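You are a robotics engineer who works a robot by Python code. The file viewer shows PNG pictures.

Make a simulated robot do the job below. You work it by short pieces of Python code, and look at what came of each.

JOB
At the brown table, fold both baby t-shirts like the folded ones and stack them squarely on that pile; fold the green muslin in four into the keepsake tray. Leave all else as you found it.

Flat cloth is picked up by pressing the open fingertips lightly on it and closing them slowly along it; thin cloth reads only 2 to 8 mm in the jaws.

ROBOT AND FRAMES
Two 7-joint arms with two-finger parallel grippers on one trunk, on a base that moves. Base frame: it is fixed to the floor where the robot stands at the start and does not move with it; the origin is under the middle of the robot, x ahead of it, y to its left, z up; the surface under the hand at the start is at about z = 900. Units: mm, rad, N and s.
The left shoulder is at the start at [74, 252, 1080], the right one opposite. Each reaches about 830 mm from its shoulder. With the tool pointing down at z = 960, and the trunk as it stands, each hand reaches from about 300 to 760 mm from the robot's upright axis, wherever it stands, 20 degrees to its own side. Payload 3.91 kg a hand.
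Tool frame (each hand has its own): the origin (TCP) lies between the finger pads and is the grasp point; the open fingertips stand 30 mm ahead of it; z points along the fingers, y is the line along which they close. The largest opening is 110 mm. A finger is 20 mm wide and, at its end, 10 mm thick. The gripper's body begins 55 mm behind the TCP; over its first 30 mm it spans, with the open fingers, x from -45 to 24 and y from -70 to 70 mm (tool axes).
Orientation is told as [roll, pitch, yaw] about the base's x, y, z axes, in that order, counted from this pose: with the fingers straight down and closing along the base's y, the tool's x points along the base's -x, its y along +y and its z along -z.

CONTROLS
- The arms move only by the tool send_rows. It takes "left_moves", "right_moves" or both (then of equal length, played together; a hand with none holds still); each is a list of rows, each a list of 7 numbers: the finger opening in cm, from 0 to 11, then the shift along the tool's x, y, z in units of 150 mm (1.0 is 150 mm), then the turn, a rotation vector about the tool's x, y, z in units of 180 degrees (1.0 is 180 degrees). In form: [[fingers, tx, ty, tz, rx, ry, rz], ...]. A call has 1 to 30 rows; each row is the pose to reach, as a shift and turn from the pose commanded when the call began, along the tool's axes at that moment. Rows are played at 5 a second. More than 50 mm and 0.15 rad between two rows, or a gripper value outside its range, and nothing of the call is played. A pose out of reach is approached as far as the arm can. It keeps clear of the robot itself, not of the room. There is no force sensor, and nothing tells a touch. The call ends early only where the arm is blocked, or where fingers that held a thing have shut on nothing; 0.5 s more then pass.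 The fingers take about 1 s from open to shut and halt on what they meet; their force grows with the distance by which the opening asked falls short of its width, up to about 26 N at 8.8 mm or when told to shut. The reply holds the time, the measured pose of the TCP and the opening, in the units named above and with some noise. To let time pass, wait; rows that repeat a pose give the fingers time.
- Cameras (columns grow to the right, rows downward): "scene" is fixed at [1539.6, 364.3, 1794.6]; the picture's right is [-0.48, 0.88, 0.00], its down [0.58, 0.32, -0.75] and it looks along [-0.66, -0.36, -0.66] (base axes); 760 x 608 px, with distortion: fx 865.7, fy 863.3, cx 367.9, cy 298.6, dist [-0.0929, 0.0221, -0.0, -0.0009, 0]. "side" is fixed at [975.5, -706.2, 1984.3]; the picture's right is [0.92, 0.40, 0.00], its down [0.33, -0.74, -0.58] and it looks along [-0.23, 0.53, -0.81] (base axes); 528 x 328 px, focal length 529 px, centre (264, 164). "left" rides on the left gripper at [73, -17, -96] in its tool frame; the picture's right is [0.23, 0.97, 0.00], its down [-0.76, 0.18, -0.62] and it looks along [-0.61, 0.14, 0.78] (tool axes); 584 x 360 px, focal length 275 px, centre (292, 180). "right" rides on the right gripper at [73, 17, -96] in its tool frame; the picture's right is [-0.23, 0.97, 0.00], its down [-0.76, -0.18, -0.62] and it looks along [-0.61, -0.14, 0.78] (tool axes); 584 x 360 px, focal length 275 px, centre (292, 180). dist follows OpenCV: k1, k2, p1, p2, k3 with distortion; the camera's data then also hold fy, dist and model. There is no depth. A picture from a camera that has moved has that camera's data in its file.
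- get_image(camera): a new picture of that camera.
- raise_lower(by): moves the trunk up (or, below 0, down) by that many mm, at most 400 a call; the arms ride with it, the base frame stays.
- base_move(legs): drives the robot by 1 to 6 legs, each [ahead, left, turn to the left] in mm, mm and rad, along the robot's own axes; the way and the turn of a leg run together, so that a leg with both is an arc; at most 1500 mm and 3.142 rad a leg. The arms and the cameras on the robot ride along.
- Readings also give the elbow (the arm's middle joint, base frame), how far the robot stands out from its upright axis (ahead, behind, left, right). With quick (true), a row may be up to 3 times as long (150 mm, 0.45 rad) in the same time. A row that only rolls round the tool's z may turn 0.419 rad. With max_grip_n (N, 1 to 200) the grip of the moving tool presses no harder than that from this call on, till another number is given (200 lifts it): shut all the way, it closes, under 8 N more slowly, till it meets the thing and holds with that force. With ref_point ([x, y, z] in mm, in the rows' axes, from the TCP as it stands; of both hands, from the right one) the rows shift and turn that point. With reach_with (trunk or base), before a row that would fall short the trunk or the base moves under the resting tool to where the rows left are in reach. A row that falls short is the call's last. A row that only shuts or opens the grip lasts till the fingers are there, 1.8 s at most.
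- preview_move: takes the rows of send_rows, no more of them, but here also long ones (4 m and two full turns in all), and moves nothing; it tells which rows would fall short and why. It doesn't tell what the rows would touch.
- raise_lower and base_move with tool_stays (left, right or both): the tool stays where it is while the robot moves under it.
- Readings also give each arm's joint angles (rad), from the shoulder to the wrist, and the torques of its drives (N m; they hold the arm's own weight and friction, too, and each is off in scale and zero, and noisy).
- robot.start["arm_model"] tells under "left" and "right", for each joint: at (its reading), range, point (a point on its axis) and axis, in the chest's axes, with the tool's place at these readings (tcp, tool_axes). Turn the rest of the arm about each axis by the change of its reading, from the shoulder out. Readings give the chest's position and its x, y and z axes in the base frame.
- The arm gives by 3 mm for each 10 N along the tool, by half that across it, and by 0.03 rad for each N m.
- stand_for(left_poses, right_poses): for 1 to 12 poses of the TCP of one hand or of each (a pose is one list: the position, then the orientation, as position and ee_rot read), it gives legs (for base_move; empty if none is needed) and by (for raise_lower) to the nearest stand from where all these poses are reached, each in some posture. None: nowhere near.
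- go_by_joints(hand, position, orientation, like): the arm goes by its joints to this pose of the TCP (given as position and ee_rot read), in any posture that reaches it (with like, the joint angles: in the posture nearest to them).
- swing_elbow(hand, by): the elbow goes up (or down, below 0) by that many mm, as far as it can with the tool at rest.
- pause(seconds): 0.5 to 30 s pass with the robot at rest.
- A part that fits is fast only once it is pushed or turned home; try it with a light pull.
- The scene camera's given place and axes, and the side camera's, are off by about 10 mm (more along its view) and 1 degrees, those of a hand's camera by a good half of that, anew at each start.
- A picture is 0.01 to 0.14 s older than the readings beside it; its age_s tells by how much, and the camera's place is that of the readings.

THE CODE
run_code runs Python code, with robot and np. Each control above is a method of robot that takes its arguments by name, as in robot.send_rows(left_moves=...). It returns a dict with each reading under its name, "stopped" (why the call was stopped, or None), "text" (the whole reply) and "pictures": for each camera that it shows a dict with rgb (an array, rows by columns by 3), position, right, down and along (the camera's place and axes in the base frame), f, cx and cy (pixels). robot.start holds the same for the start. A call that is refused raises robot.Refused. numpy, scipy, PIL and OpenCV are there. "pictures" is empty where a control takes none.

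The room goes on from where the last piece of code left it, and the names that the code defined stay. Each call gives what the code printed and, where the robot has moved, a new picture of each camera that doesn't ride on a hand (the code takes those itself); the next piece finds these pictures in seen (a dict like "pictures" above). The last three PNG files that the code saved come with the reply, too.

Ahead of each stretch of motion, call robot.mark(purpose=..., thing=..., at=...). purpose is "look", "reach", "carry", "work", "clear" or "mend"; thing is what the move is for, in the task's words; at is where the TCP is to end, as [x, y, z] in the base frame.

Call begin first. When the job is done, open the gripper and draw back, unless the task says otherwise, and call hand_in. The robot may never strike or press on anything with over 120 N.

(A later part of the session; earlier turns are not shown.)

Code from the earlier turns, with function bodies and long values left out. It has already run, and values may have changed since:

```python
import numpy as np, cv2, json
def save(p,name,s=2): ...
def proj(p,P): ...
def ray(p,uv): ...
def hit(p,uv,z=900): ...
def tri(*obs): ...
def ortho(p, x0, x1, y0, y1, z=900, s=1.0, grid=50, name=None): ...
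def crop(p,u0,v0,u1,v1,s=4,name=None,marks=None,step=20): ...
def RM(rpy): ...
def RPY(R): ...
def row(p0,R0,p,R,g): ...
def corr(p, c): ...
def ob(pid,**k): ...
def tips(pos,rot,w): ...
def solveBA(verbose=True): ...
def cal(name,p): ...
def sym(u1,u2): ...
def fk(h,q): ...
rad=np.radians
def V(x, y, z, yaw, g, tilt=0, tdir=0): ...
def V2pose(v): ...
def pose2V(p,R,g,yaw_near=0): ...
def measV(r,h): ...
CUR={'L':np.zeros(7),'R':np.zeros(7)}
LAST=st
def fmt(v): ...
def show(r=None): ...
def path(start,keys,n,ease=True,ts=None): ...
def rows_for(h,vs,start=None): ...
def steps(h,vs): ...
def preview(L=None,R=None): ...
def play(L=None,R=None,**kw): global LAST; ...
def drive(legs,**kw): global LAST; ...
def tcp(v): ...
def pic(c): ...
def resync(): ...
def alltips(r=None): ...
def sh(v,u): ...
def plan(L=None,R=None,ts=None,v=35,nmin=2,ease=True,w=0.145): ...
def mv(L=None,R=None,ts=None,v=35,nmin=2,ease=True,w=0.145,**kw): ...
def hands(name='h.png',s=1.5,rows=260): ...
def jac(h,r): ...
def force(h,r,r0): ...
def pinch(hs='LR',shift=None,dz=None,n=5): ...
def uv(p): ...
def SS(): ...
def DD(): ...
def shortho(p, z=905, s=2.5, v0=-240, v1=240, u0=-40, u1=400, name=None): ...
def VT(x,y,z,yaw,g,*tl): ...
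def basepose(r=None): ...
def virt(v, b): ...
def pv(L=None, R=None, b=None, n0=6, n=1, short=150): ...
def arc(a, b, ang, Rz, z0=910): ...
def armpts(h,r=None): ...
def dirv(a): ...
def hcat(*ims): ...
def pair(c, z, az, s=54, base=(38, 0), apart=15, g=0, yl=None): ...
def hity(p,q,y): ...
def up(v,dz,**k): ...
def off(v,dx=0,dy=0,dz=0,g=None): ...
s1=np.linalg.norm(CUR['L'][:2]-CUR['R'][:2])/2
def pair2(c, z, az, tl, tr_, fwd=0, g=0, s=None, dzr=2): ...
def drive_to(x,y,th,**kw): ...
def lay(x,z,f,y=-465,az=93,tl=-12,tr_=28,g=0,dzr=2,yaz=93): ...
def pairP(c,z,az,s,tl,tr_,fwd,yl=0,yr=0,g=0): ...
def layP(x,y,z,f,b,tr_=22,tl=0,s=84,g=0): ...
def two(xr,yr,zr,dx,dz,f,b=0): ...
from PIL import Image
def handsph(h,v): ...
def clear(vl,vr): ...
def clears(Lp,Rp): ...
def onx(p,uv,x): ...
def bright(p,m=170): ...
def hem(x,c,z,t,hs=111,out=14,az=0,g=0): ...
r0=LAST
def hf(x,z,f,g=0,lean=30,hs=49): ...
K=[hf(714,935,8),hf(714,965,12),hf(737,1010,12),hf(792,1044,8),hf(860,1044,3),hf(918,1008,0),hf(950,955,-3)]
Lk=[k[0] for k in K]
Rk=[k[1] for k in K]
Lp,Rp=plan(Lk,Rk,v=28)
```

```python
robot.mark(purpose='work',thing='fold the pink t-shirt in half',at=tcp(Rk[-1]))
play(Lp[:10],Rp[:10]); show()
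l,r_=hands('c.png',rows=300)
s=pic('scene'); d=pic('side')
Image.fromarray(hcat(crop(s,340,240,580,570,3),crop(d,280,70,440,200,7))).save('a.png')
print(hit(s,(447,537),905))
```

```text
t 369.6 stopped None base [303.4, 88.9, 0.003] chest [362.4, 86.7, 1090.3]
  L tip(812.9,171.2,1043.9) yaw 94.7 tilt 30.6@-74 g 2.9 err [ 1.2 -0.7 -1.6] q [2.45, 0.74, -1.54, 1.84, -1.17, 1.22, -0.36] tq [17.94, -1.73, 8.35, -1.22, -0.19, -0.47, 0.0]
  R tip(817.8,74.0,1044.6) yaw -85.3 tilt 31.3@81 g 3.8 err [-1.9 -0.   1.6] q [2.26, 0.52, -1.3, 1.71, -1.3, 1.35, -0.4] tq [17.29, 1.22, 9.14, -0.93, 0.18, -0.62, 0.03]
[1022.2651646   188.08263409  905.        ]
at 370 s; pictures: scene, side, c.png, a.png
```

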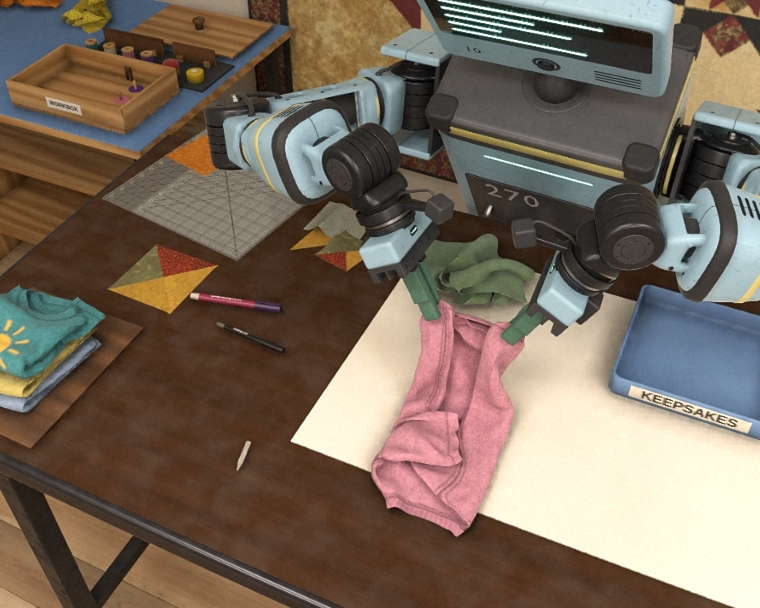

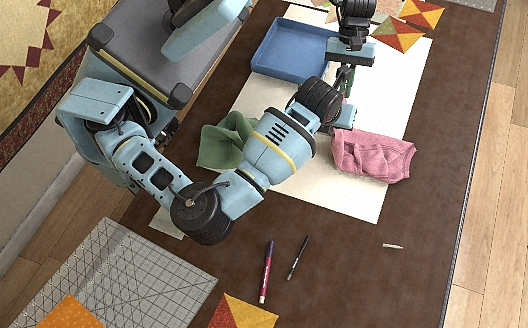

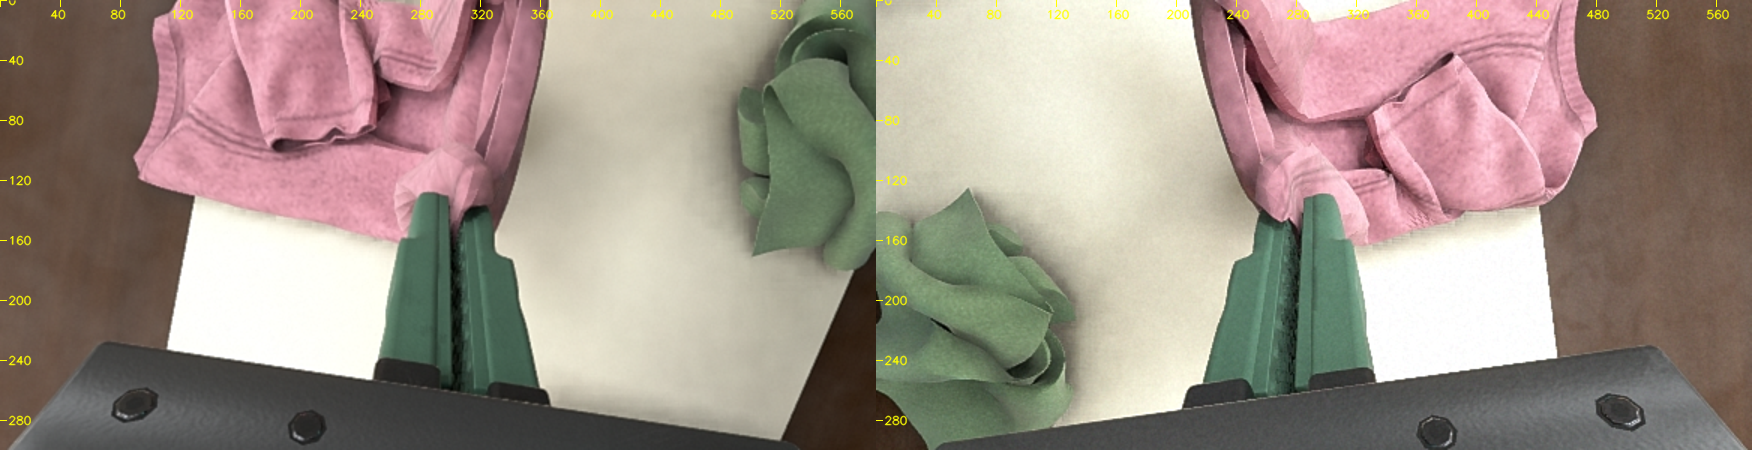

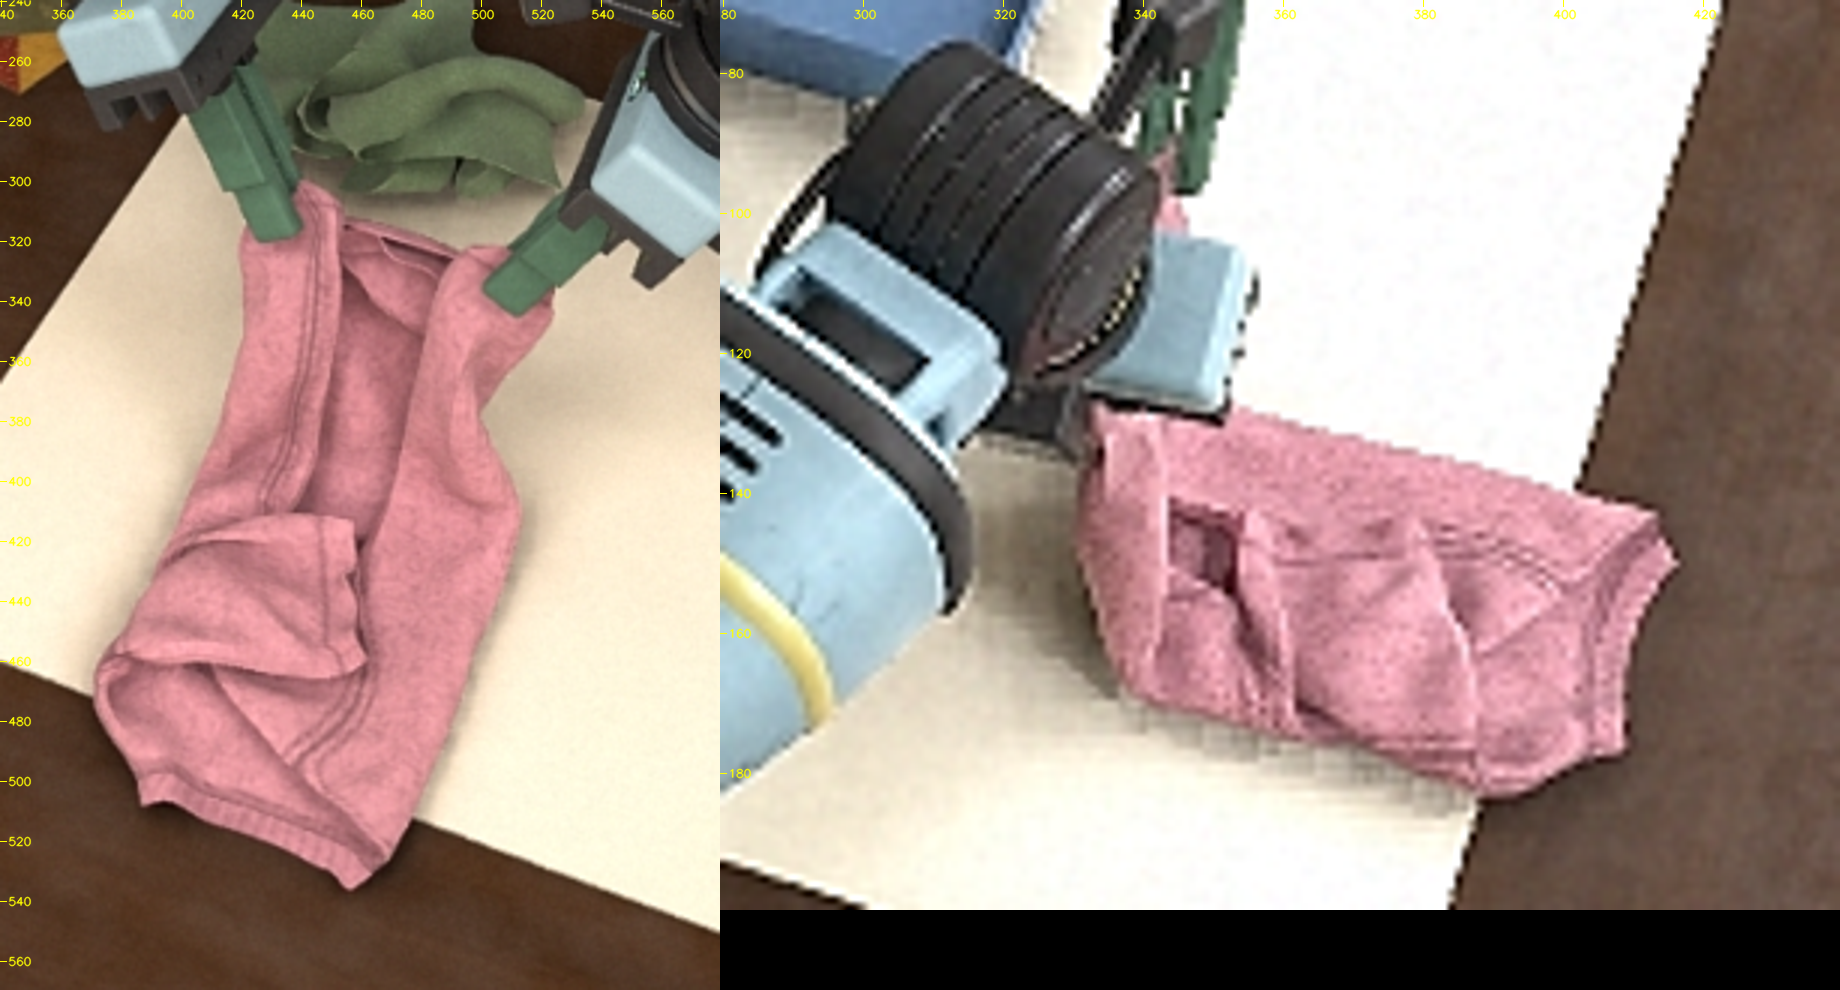

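```python
print(CUR)
print(len(Lp), Lp[10:], Rp[10:])
s=pic('scene'); d=pic('side')
l,r_=hands('h.png')
```

```text
{'L': array([ 8.11704813e+02,  1.71964992e+02,  1.04550000e+03, -5.12128265e-01,
       -1.53969349e-01,  1.65806279e+00,  0.00000000e+00]), 'R': array([ 8.19665382e+02,  7.40405899e+01,  1.04300000e+03,  5.29818494e-01,
       -7.06616520e-02, -1.50098316e+00,  0.00000000e+00])}
19 [array([ 8.36940238e+02,  1.73951063e+02,  1.04550000e+03, -5.15042635e-01,
       -1.20657947e-01,  1.65806279e+00,  0.00000000e+00]), array([ 8.60067125e+02,  1.75771188e+02,  1.04530180e+03, -5.17358706e-01,
       -9.41851426e-02,  1.65806279e+00,  0.00000000e+00]), array([ 8.81436678e+02,  1.77453008e+02,  1.03730994e+03, -5.18989861e-01,
       -7.55409493e-02,  1.65806279e+00,  0.00000000e+00]), array([ 9.00409981e+02,  1.78946240e+02,  1.02304675e+03, -5.20345796e-01,
       -6.00425468e-02,  1.65806279e+00,  0.00000000e+00]), array([ 9.15227780e+02,  1.80112426e+02,  1.00874827e+03, -5.21686367e-01,
       -4.47197495e-02,  1.65806279e+00,  0.00000000e+00]), array([ 9.26568743e+02,  1.81004979e+02,  9.95027873e+02, -5.23022392e-01,
       -2.94489087e-02,  1.65806279e+00,  0.00000000e+00]), array([ 9.35481392e+02,  1.81706420e+02,  9.80932799e+02, -5.24240660e-01,
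       -1.55240428e-02,  1.65806279e+00,  0.00000000e+00]), array([ 9.42036743e+02,  1.82222337e+02,  9.67740662e+02, -5.25302306e-01,
       -3.38937678e-03,  1.65806279e+00,  0.00000000e+00]), array([ 9.46500000e+02,  1.82573603e+02,  9.56500000e+02, -5.26169788e-01,
        6.52599223e-03,  1.65806279e+00,  0.00000000e+00])] [array([ 8.44757467e+02,  7.60153799e+01,  1.04300000e+03,  5.27504548e-01,
       -3.75706705e-02, -1.50098316e+00,  0.00000000e+00]), array([ 8.67691864e+02,  7.78203561e+01,  1.04272780e+03,  5.25680104e-01,
       -1.14799086e-02, -1.50098316e+00,  0.00000000e+00]), array([ 8.88937626e+02,  7.94924338e+01,  1.03450732e+03,  5.24389293e-01,
        6.97954319e-03, -1.50098316e+00,  0.00000000e+00]), array([ 9.07758669e+02,  8.09736820e+01,  1.02023710e+03,  5.23310739e-01,
        2.24035857e-02, -1.50098316e+00,  0.00000000e+00]), array([ 9.22434486e+02,  8.21286938e+01,  1.00603217e+03,  5.22240972e-01,
        3.77019694e-02, -1.50098316e+00,  0.00000000e+00]), array([ 9.33697408e+02,  8.30151050e+01,  9.92348057e+02,  5.21176886e-01,
        5.29191007e-02, -1.50098316e+00,  0.00000000e+00]), array([ 9.42549447e+02,  8.37117756e+01,  9.78310425e+02,  5.20206771e-01,
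        6.67923908e-02, -1.50098316e+00,  0.00000000e+00]), array([ 9.49062597e+02,  8.42243716e+01,  9.65181969e+02,  5.19361493e-01,
        7.88804378e-02, -1.50098316e+00,  0.00000000e+00]), array([ 9.53500000e+02,  8.45736028e+01,  9.54000000e+02,  5.18670875e-01,
        8.87567358e-02, -1.50098316e+00,  0.00000000e+00])]
at 370 s; pictures: h.png
```

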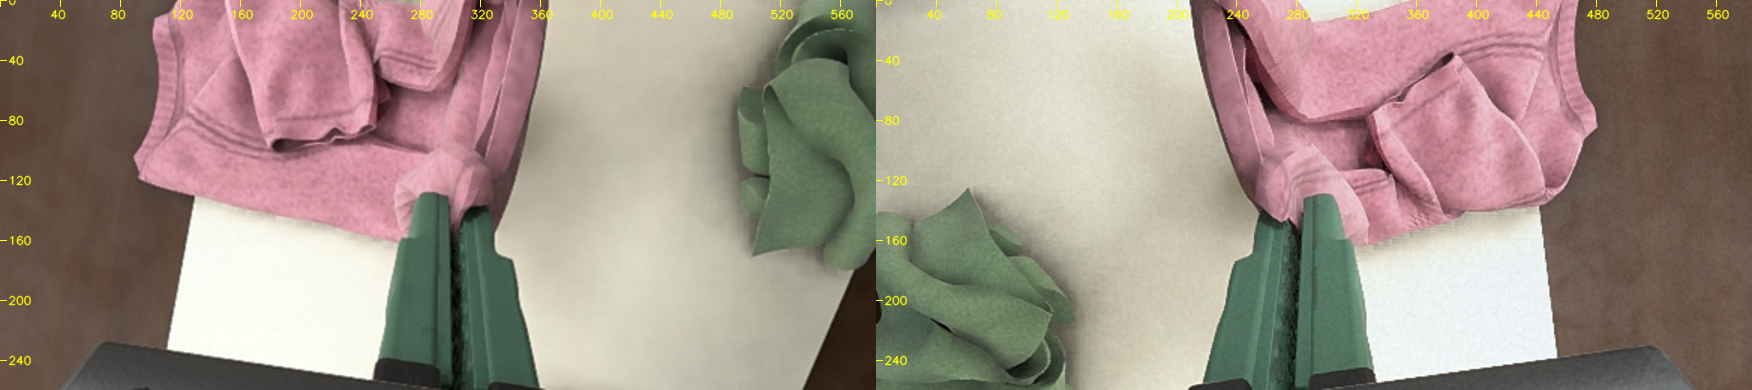

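```python
Image.fromarray(s['rgb']).save('s.png')
print(proj(s,np.array([900,130,950.])),proj(d,np.array([900,130,950.])))
u,v=proj(s,np.array([900,130,970.])).astype(int)
a=crop(s,u-120,v-110,u+120,v+110,4)
u,v=proj(d,np.array([900,130,970.])).astype(int)
b=crop(d,u-75,max(v-69,0),u+75,max(v-69,0)+138,6.377)
Image.fromarray(hcat([a,b]) if True else a).save('c.png') if False else None
```

```text
[445.8216491 424.014699 ] [369.45322856 143.01169404]
at 370 s; pictures: s.png
```

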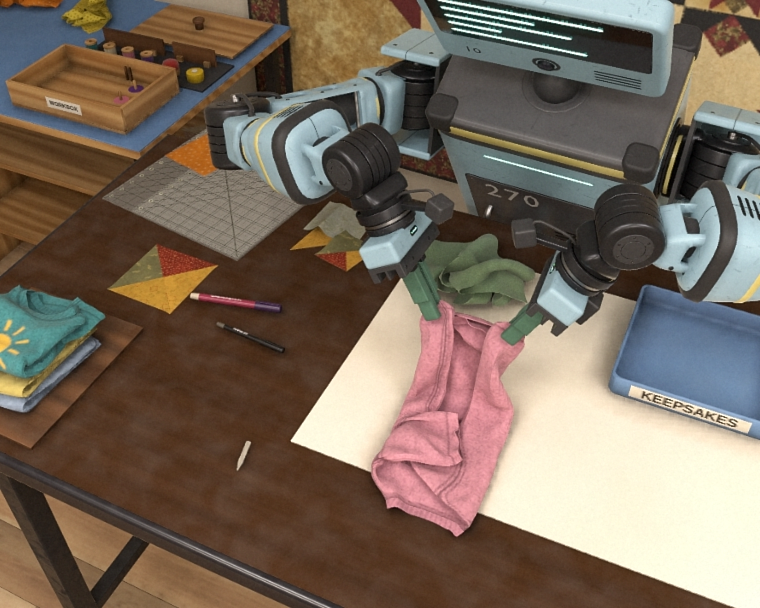

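```python
Image.fromarray(hcat(a,b)).save('c.png')
Image.fromarray(np.hstack([crop(l,160,0,400,180,3.5),crop(r_,180,0,420,180,3.5)])).save('h.png')
```

```text
at 370 s; pictures: c.png, h.png
```

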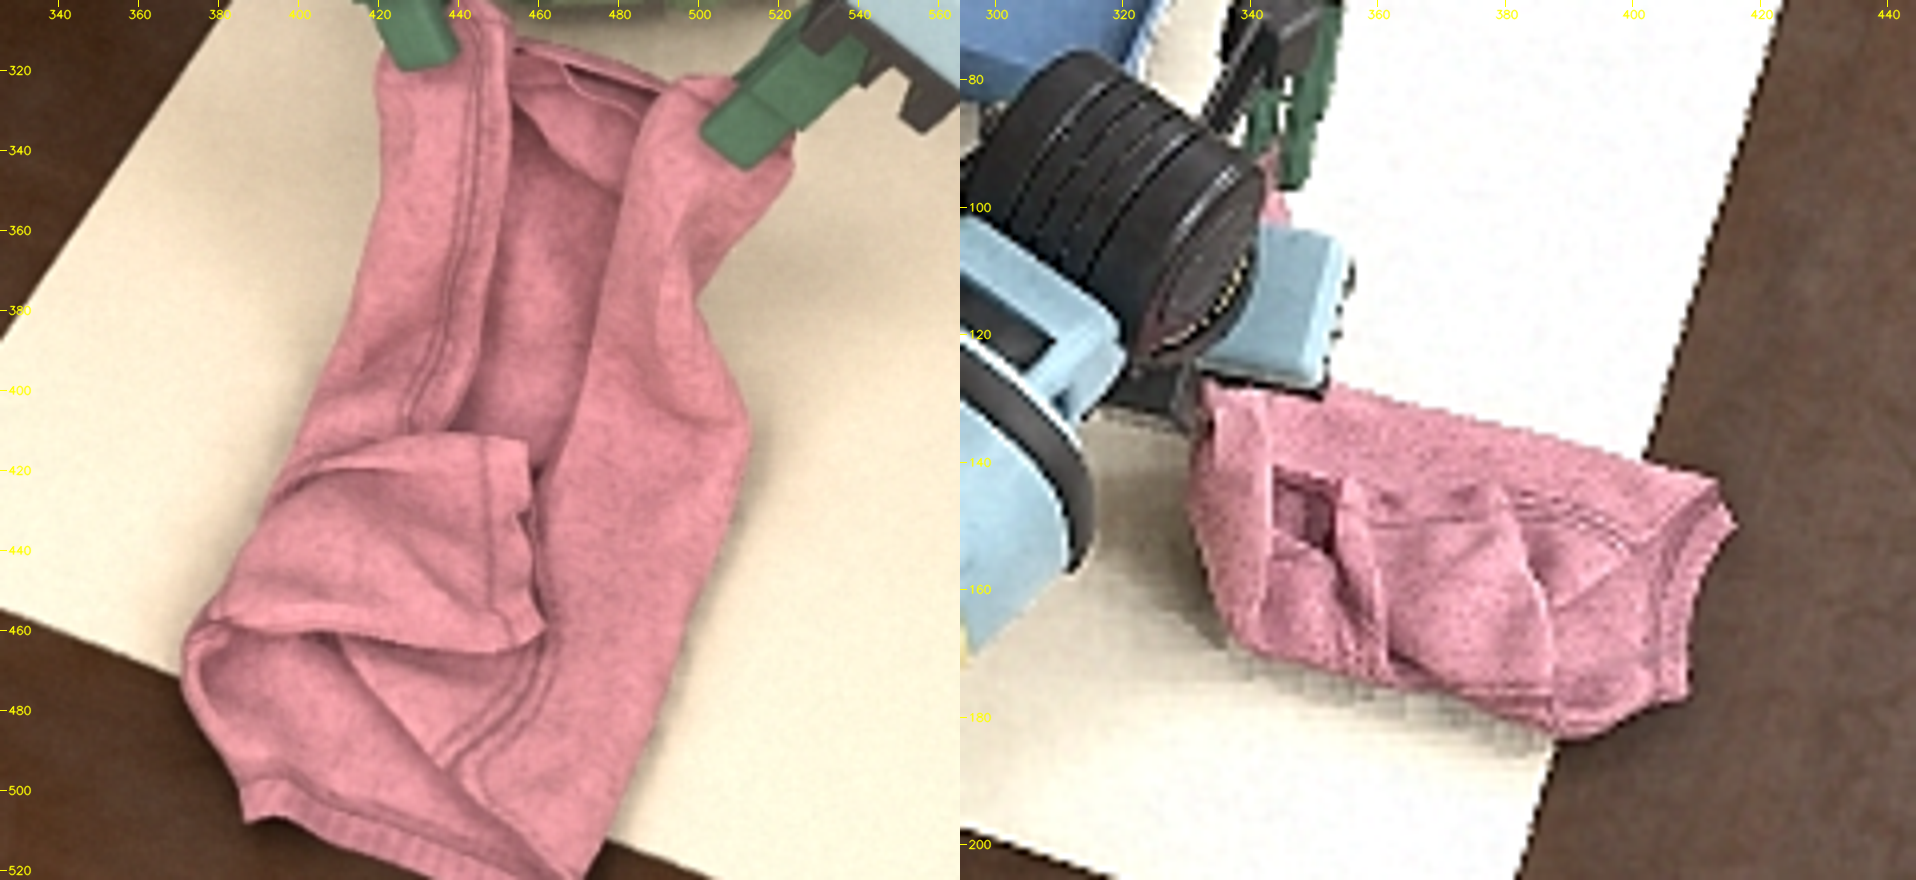

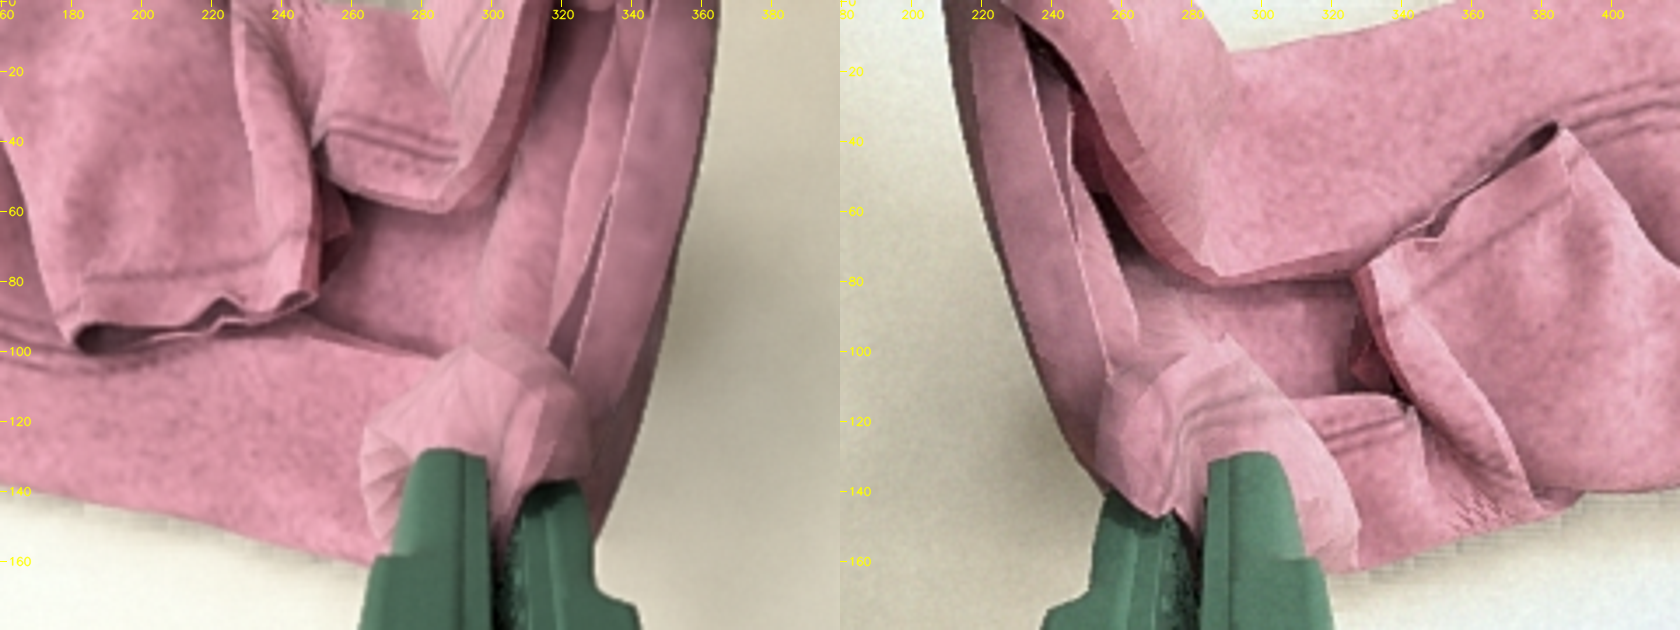

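```python
ks=[hf(865,1043,-6),hf(915,1018,-4),hf(950,985,-3),hf(970,955,-3)]
Lp,Rp=plan([k[0] for k in ks],[k[1] for k in ks],v=28)
print(len(Lp),clears(Lp,Rp),preview(Lp,Rp))
robot.mark(purpose='work',thing='pink t-shirt: fold in half',at=list(tcp(Lp[-1])))
play(Lp,Rp);show()
s=pic('scene'); d=pic('side')
l,r_=hands('h.png')
u,v=proj(s,np.array([920,130,930.])).astype(int)
a=crop(s,u-120,v-110,u+120,v+110,4)
u,v=proj(d,np.array([920,130,930.])).astype(int)
b=crop(d,u-75,max(v-69,0),u+75,max(v-69,0)+138,6.377)
Image.fromarray(hcat(a,b)).save('c.png')
```

```text
L max step [26.549  0.093]
R max step [26.381  0.093]
every row is in reach
9 [39.0, 38.0, 38.0, 38.0, 39.0, 39.0, 39.0, 39.0, 39.0] True
t 372.1 stopped None base [303.3, 88.9, 0.003] chest [362.7, 86.4, 1088.2]
  L tip(967.2,182.3,954.2) yaw 94.5 tilt 30.2@-92 g 2.8 err [ 0.7 -1.8 -2.3] q [2.23, 0.38, -1.57, 0.95, -1.06, 1.4, -0.94] tq [23.93, -0.67, 7.51, 0.45, 0.32, -0.17, -0.03]
  R tip(972.8,87.6,958.1) yaw -85.3 tilt 30.5@98 g 3.6 err [-0.7  1.4  4.1] q [2.16, 0.05, -1.34, 0.59, -1.25, 1.52, -1.09] tq [21.63, 1.1, 6.02, 1.97, 0.65, -0.22, 0.09]
at 372 s; pictures: scene, side, h.png, c.png
```

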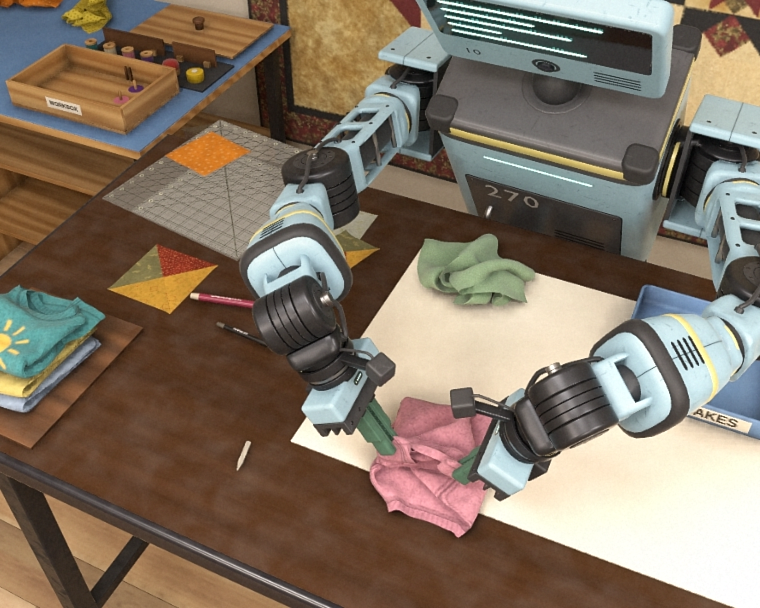

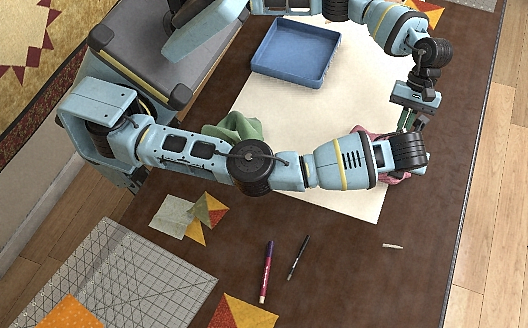

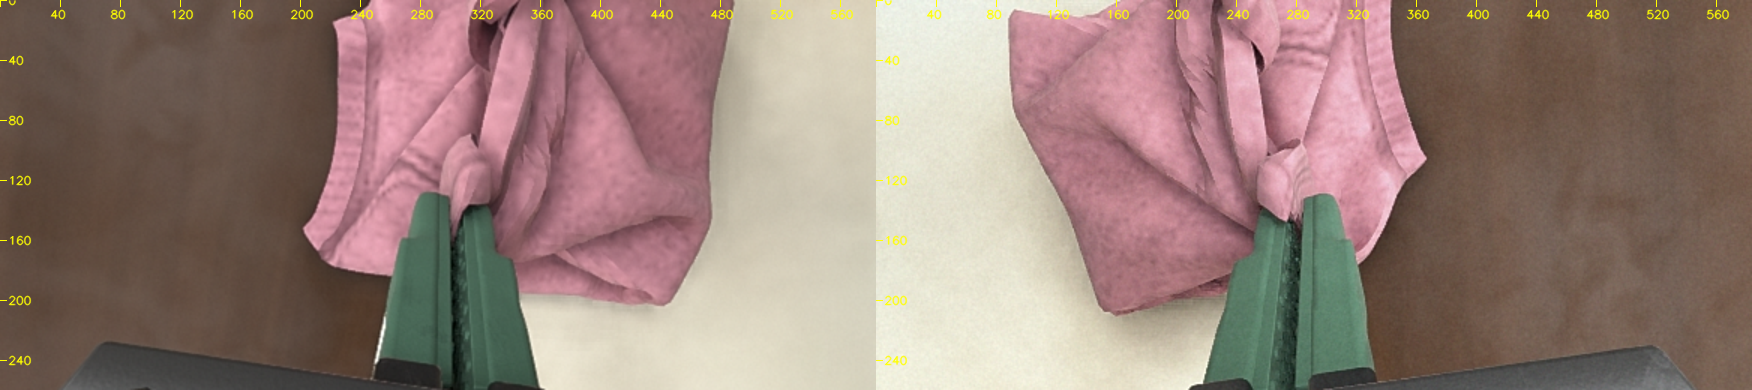

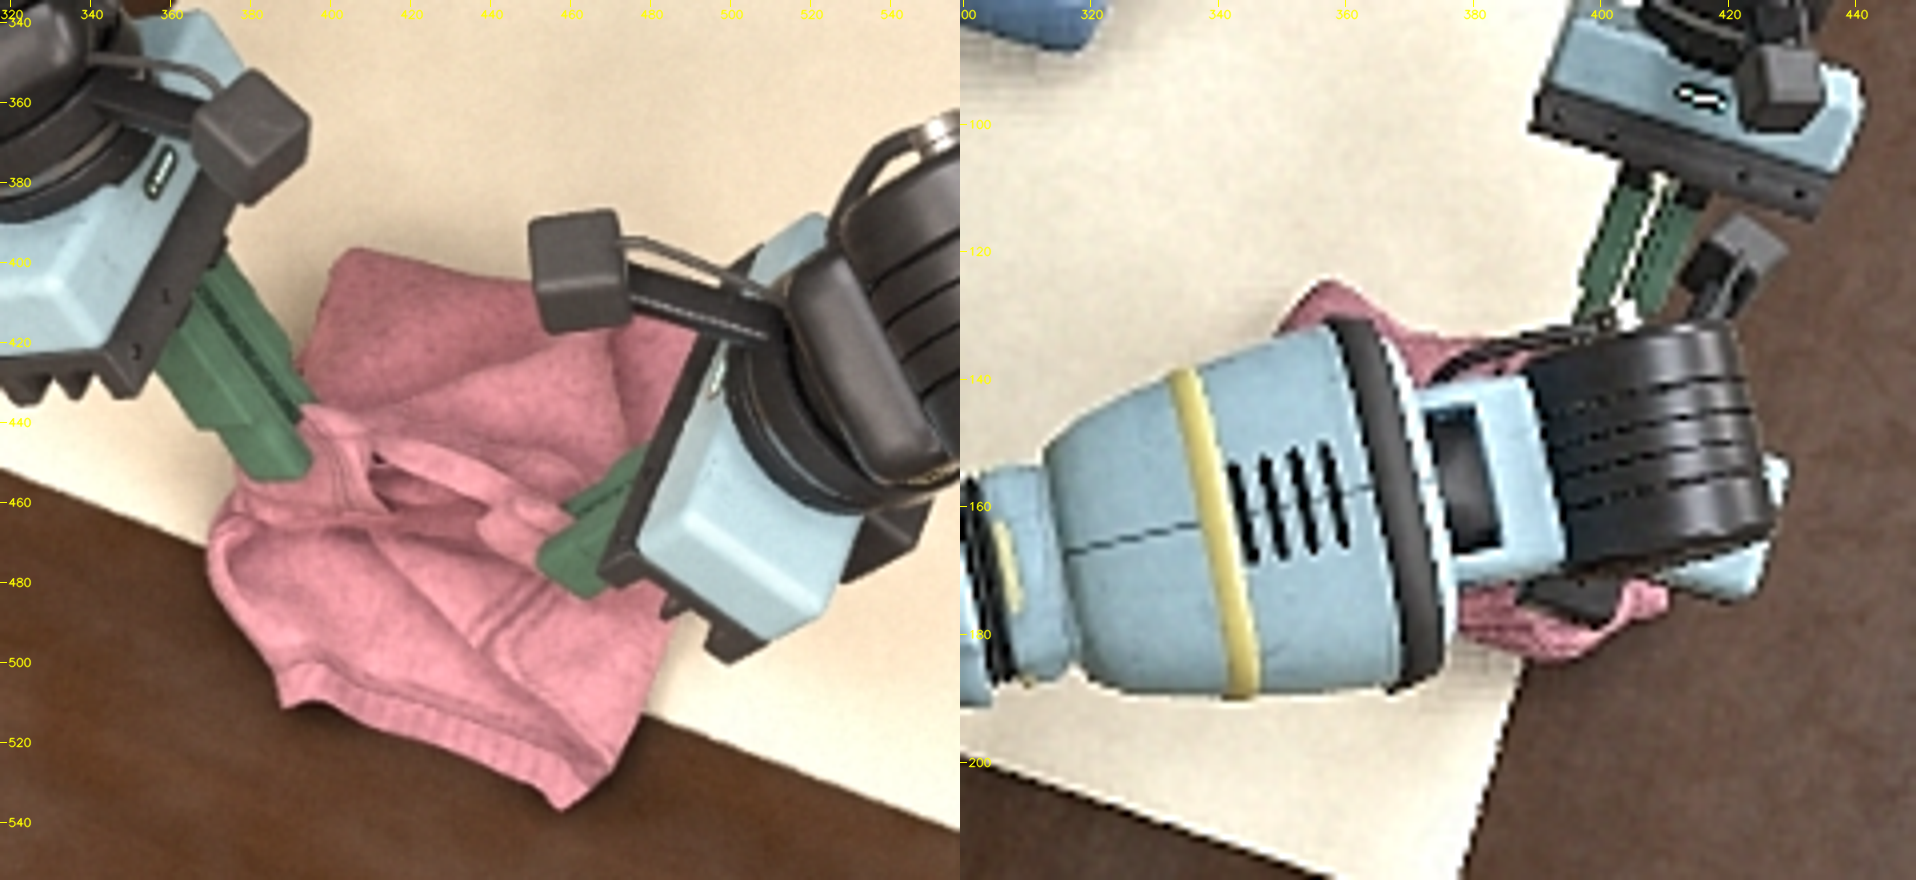

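```python
Image.fromarray(hcat(ortho(s,780,1060,20,260,z=912,s=2.5,grid=20),ortho(l,780,1060,20,260,z=912,s=2.5,grid=20),ortho(r_,780,1060,20,260,z=912,s=2.5,grid=20))).save('o.png')
print(tri((s,(404,397)),(r_,(157,209))))
print(tri((s,(457.5,536.5)),(l,(202,152))), tri((s,(388,510)),(r_,(367,105))))
print(tri((l,(445,202)),(r_,(90,8))))
```

```text
(array([845. ,  45. , 899.1]), [1.3, 1.3])
(array([1019.6,  201. ,  911.6]), [0.9, 0.9]) (array([1019.9,  108.2,  904.5]), [0.5, 0.5])
(array([839. , 193.5, 919.3]), [1.1, 1.1])
at 372 s; pictures: o.png
```

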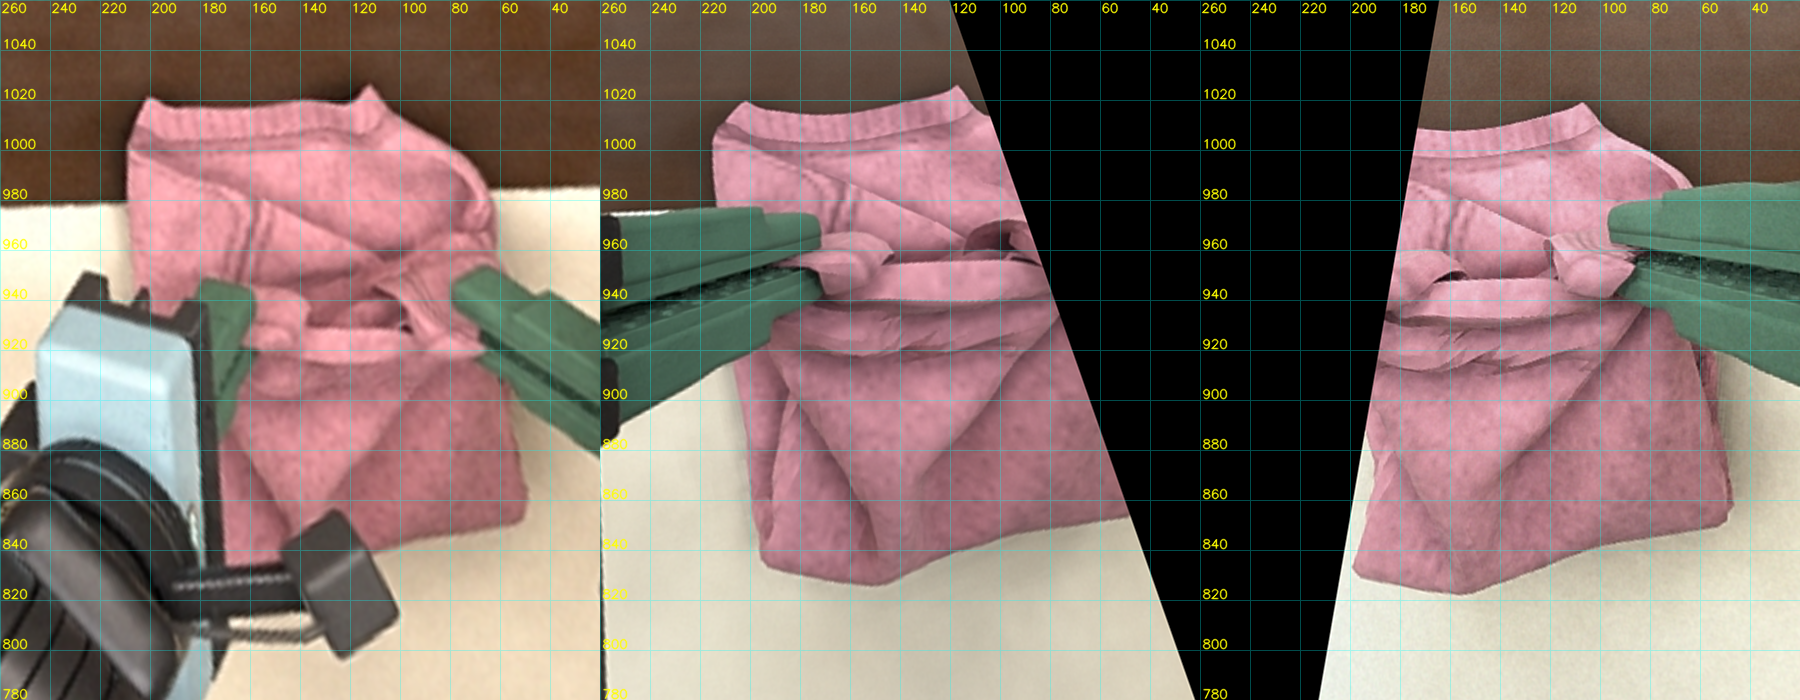

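```python
def hp(xl,yl,zl,xr,yr,zr,f,g,lean=30,yawl=95,yawr=-86):
    return VT(xl,yl,zl,yawl,g,(lean,-85),(f,5)),VT(xr,yr,zr,yawr,g,(lean,94),(f,4))
ks=[hp(977,188,946, 977,86,946,0,0),hp(983,190,936, 979,86,936,3,0)]
L1,R1=plan([k[0] for k in ks],[k[1] for k in ks],v=14,ease=False)
ks2=[hp(985,190,936,981,86,936,3,14),hp(989,190,936,985,86,936,4,26),hp(1003,191,935,999,87,935,6,28),hp(1018,192,936,1013,88,936,8,28),hp(1030,193,944,1024,90,944,10,32),hp(1034,195,965,1028,92,965,11,40),hp(1030,197,985,1024,95,985,11,46)]
Lp=L1+[k[0] for k in ks2]; Rp=R1+[k[1] for k in ks2]
print(len(Lp),clears(Lp,Rp),preview(Lp,Rp))
```

```text
L max step [21.29   0.058]
R max step [21.294  0.052]
every row is in reach
9 [43.0, 45.0, 45.0, 45.0, 45.0, 46.0, 45.0, 44.0, 43.0] True
at 372 s; pictures: scene, side
```

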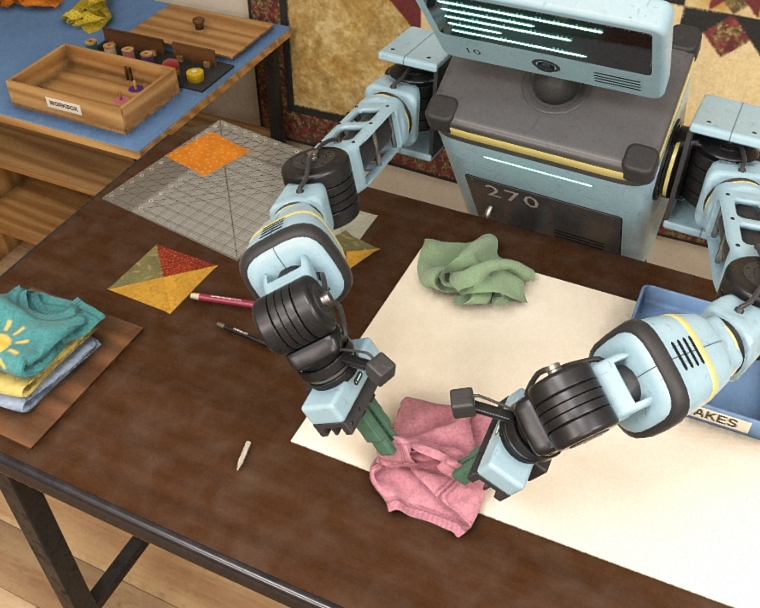

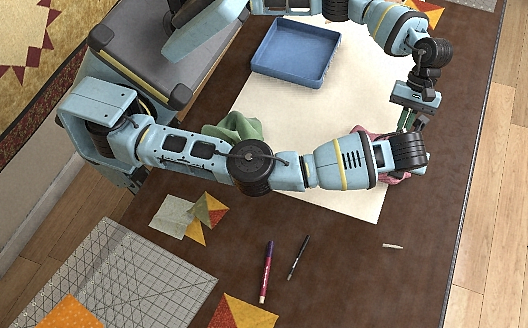

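```python
robot.mark(purpose='work',thing='pink t-shirt: fold in half',at=list(tcp(Lp[-1])))
play(Lp,Rp);show()
def look3(c,z=915,sz=140,sc=2.3):
    global s,d,l,r_
    s=pic('scene'); d=pic('side'); l,r_=hands('h.png')
    x,y=c
    Image.fromarray(hcat(*[ortho(p,x-sz,x+sz,y-sz*.85,y+sz*.85,z=z,s=sc,grid=20) for p in (s,l,r_)])).save('o.png')
look3((930,135))
u,v=proj(s,np.array([920,130,930.])).astype(int)
crop(s,u-120,v-110,u+120,v+110,4,'c.png');
```

```text
t 374.4 stopped None base [303.3, 88.9, 0.003] chest [362.9, 86.6, 1088.2]
  L tip(1031.1,195.7,982.0) yaw 94.6 tilt 31.8@-66 g 46.2 err [ 1.1 -1.3 -3. ] q [2.26, 0.33, -1.55, 0.81, -1.17, 1.27, -1.03] tq [23.89, -1.17, 6.74, -0.7, 0.17, -0.23, 0.04]
  R tip(1022.9,97.2,990.1) yaw -85.2 tilt 32.5@74 g 45.5 err [-1.1  2.2  5.1] q [2.22, -0.01, -1.34, 0.49, -1.33, 1.37, -1.16] tq [22.06, 1.56, 5.42, 1.31, 0.51, -0.45, 0.08]
at 374 s; pictures: scene, side, h.png, o.png, c.png
```

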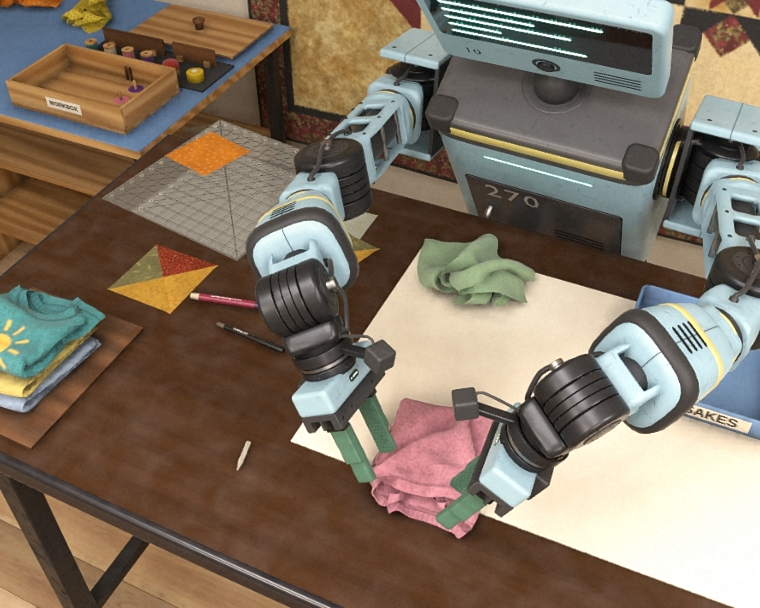

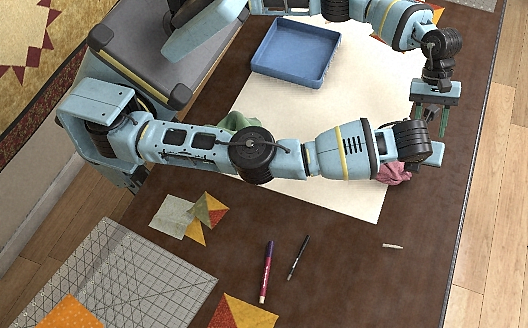

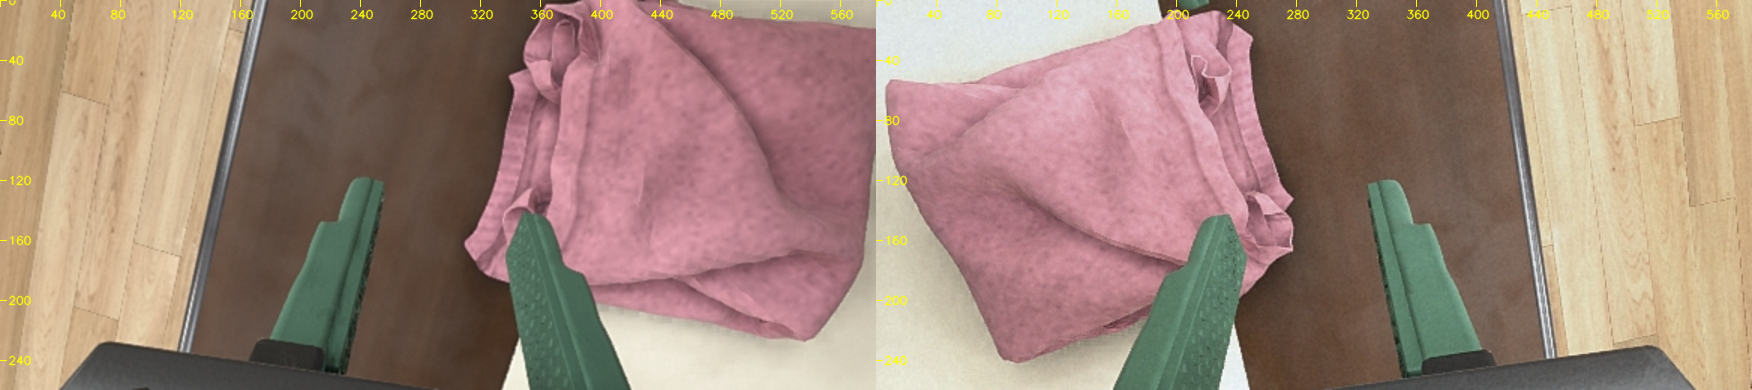

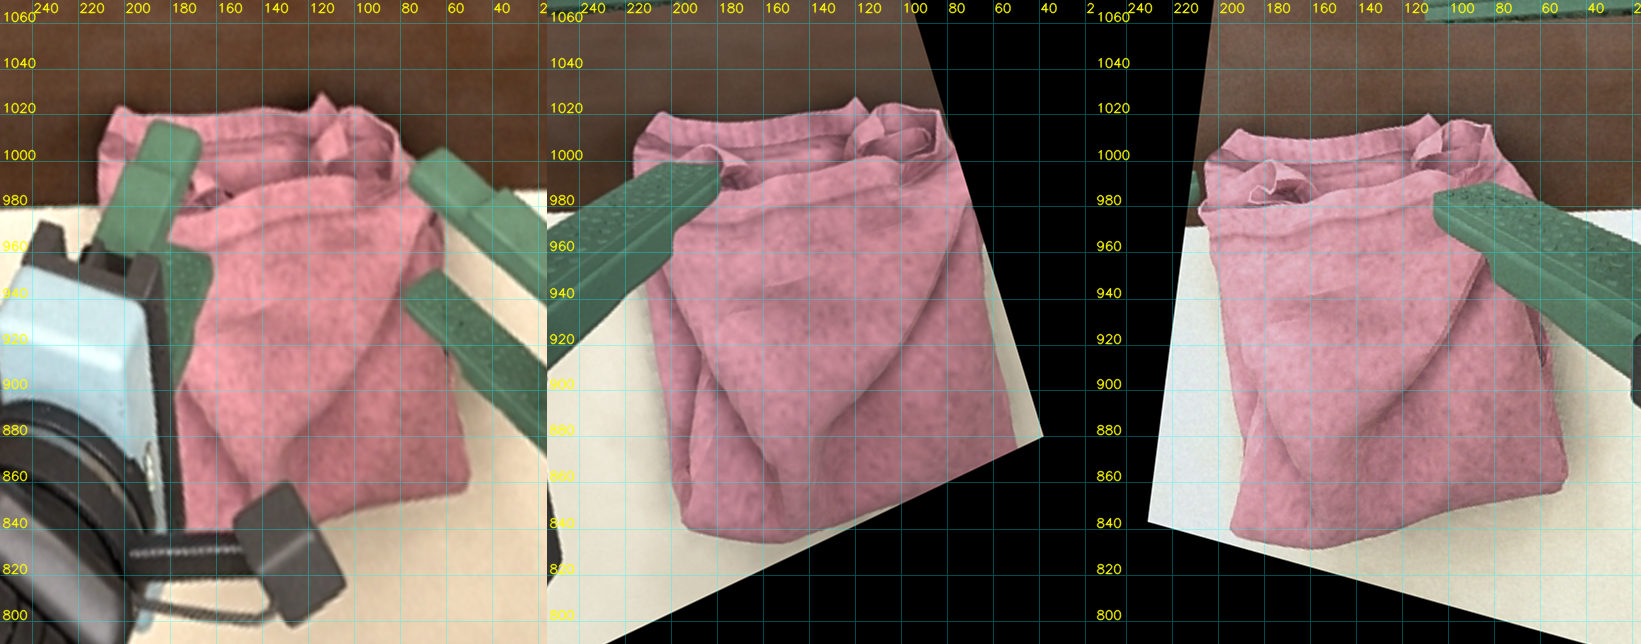

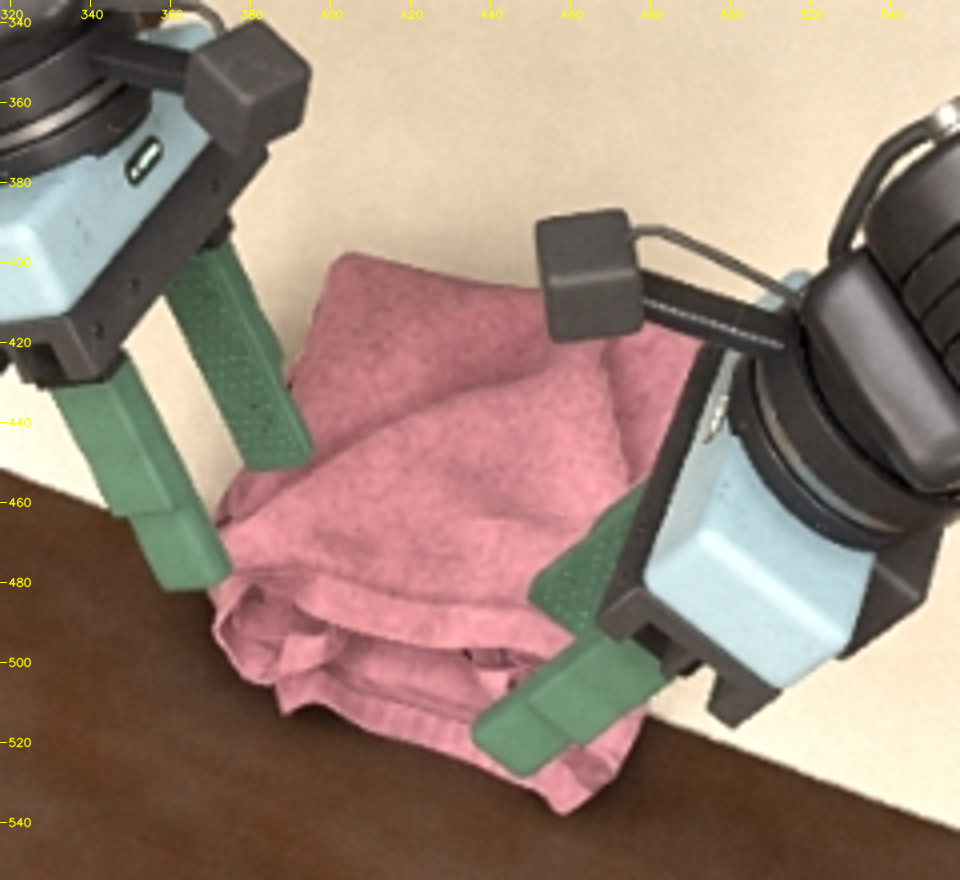

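```python
def hp2(z,gl=54,gr=49,fl=-3,fr=0):
    return VT(995,188,z+2,95,gl,(30,-85),(fl,5)),VT(1000,93,z-2,-86,gr,(30,94),(fr,4))
ks=[hp2(952,fl=2,fr=4),hp2(925),hp2(913)]
Lp,Rp=plan([k[0] for k in ks],[k[1] for k in ks],v=18)
print(len(Lp),clears(Lp,Rp),preview(Lp,Rp))
```

```text
L max step [16.144  0.067]
R max step [16.16   0.052]
every row is in reach
6 [41.0, 38.0, 37.0, 37.0, 36.0, 36.0] True
at 374 s; pictures: scene, side
```

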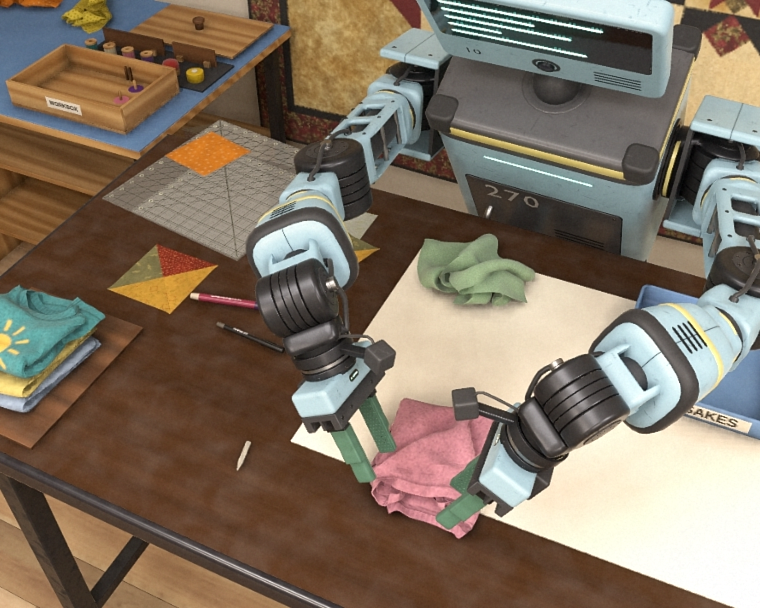

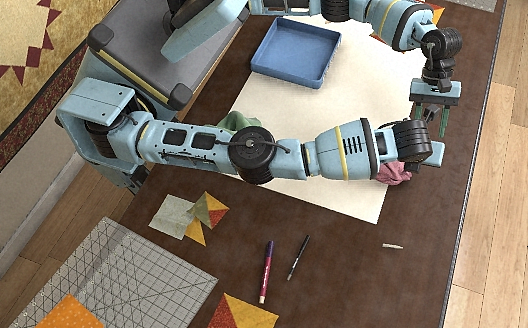

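```python
print('s1',s1)
s1_teal=s1
s1=47.5
B=[276,-323,-0.037]
keys=[(1094,1134,68),(1094,1112,68),(1066,1076,62),(1024,1036,56),(992,1016,52),(970,998,50)]
for tl,tr_ in ((-14,28),(-18,30),(-22,32)):
    K=[lay(x,z,f,y=-465,az=93,tl=tl,tr_=tr_) for x,z,f in keys]
    print(tl,tr_,[round(clear(*k)) for k in K])
    print(pv([k[0] for k in K],[k[1] for k in K],b=B,n0=8,n=1))
```

```text
s1 53.257799716332606
-14 28 [33, 33, 36, 38, 40, 41]
every row is in reach
-18 30 [44, 44, 48, 51, 53, 54]
every row is in reach
-22 32 [56, 56, 60, 64, 66, 67]
every row is in reach
at 374 s; pictures: scene, side
```

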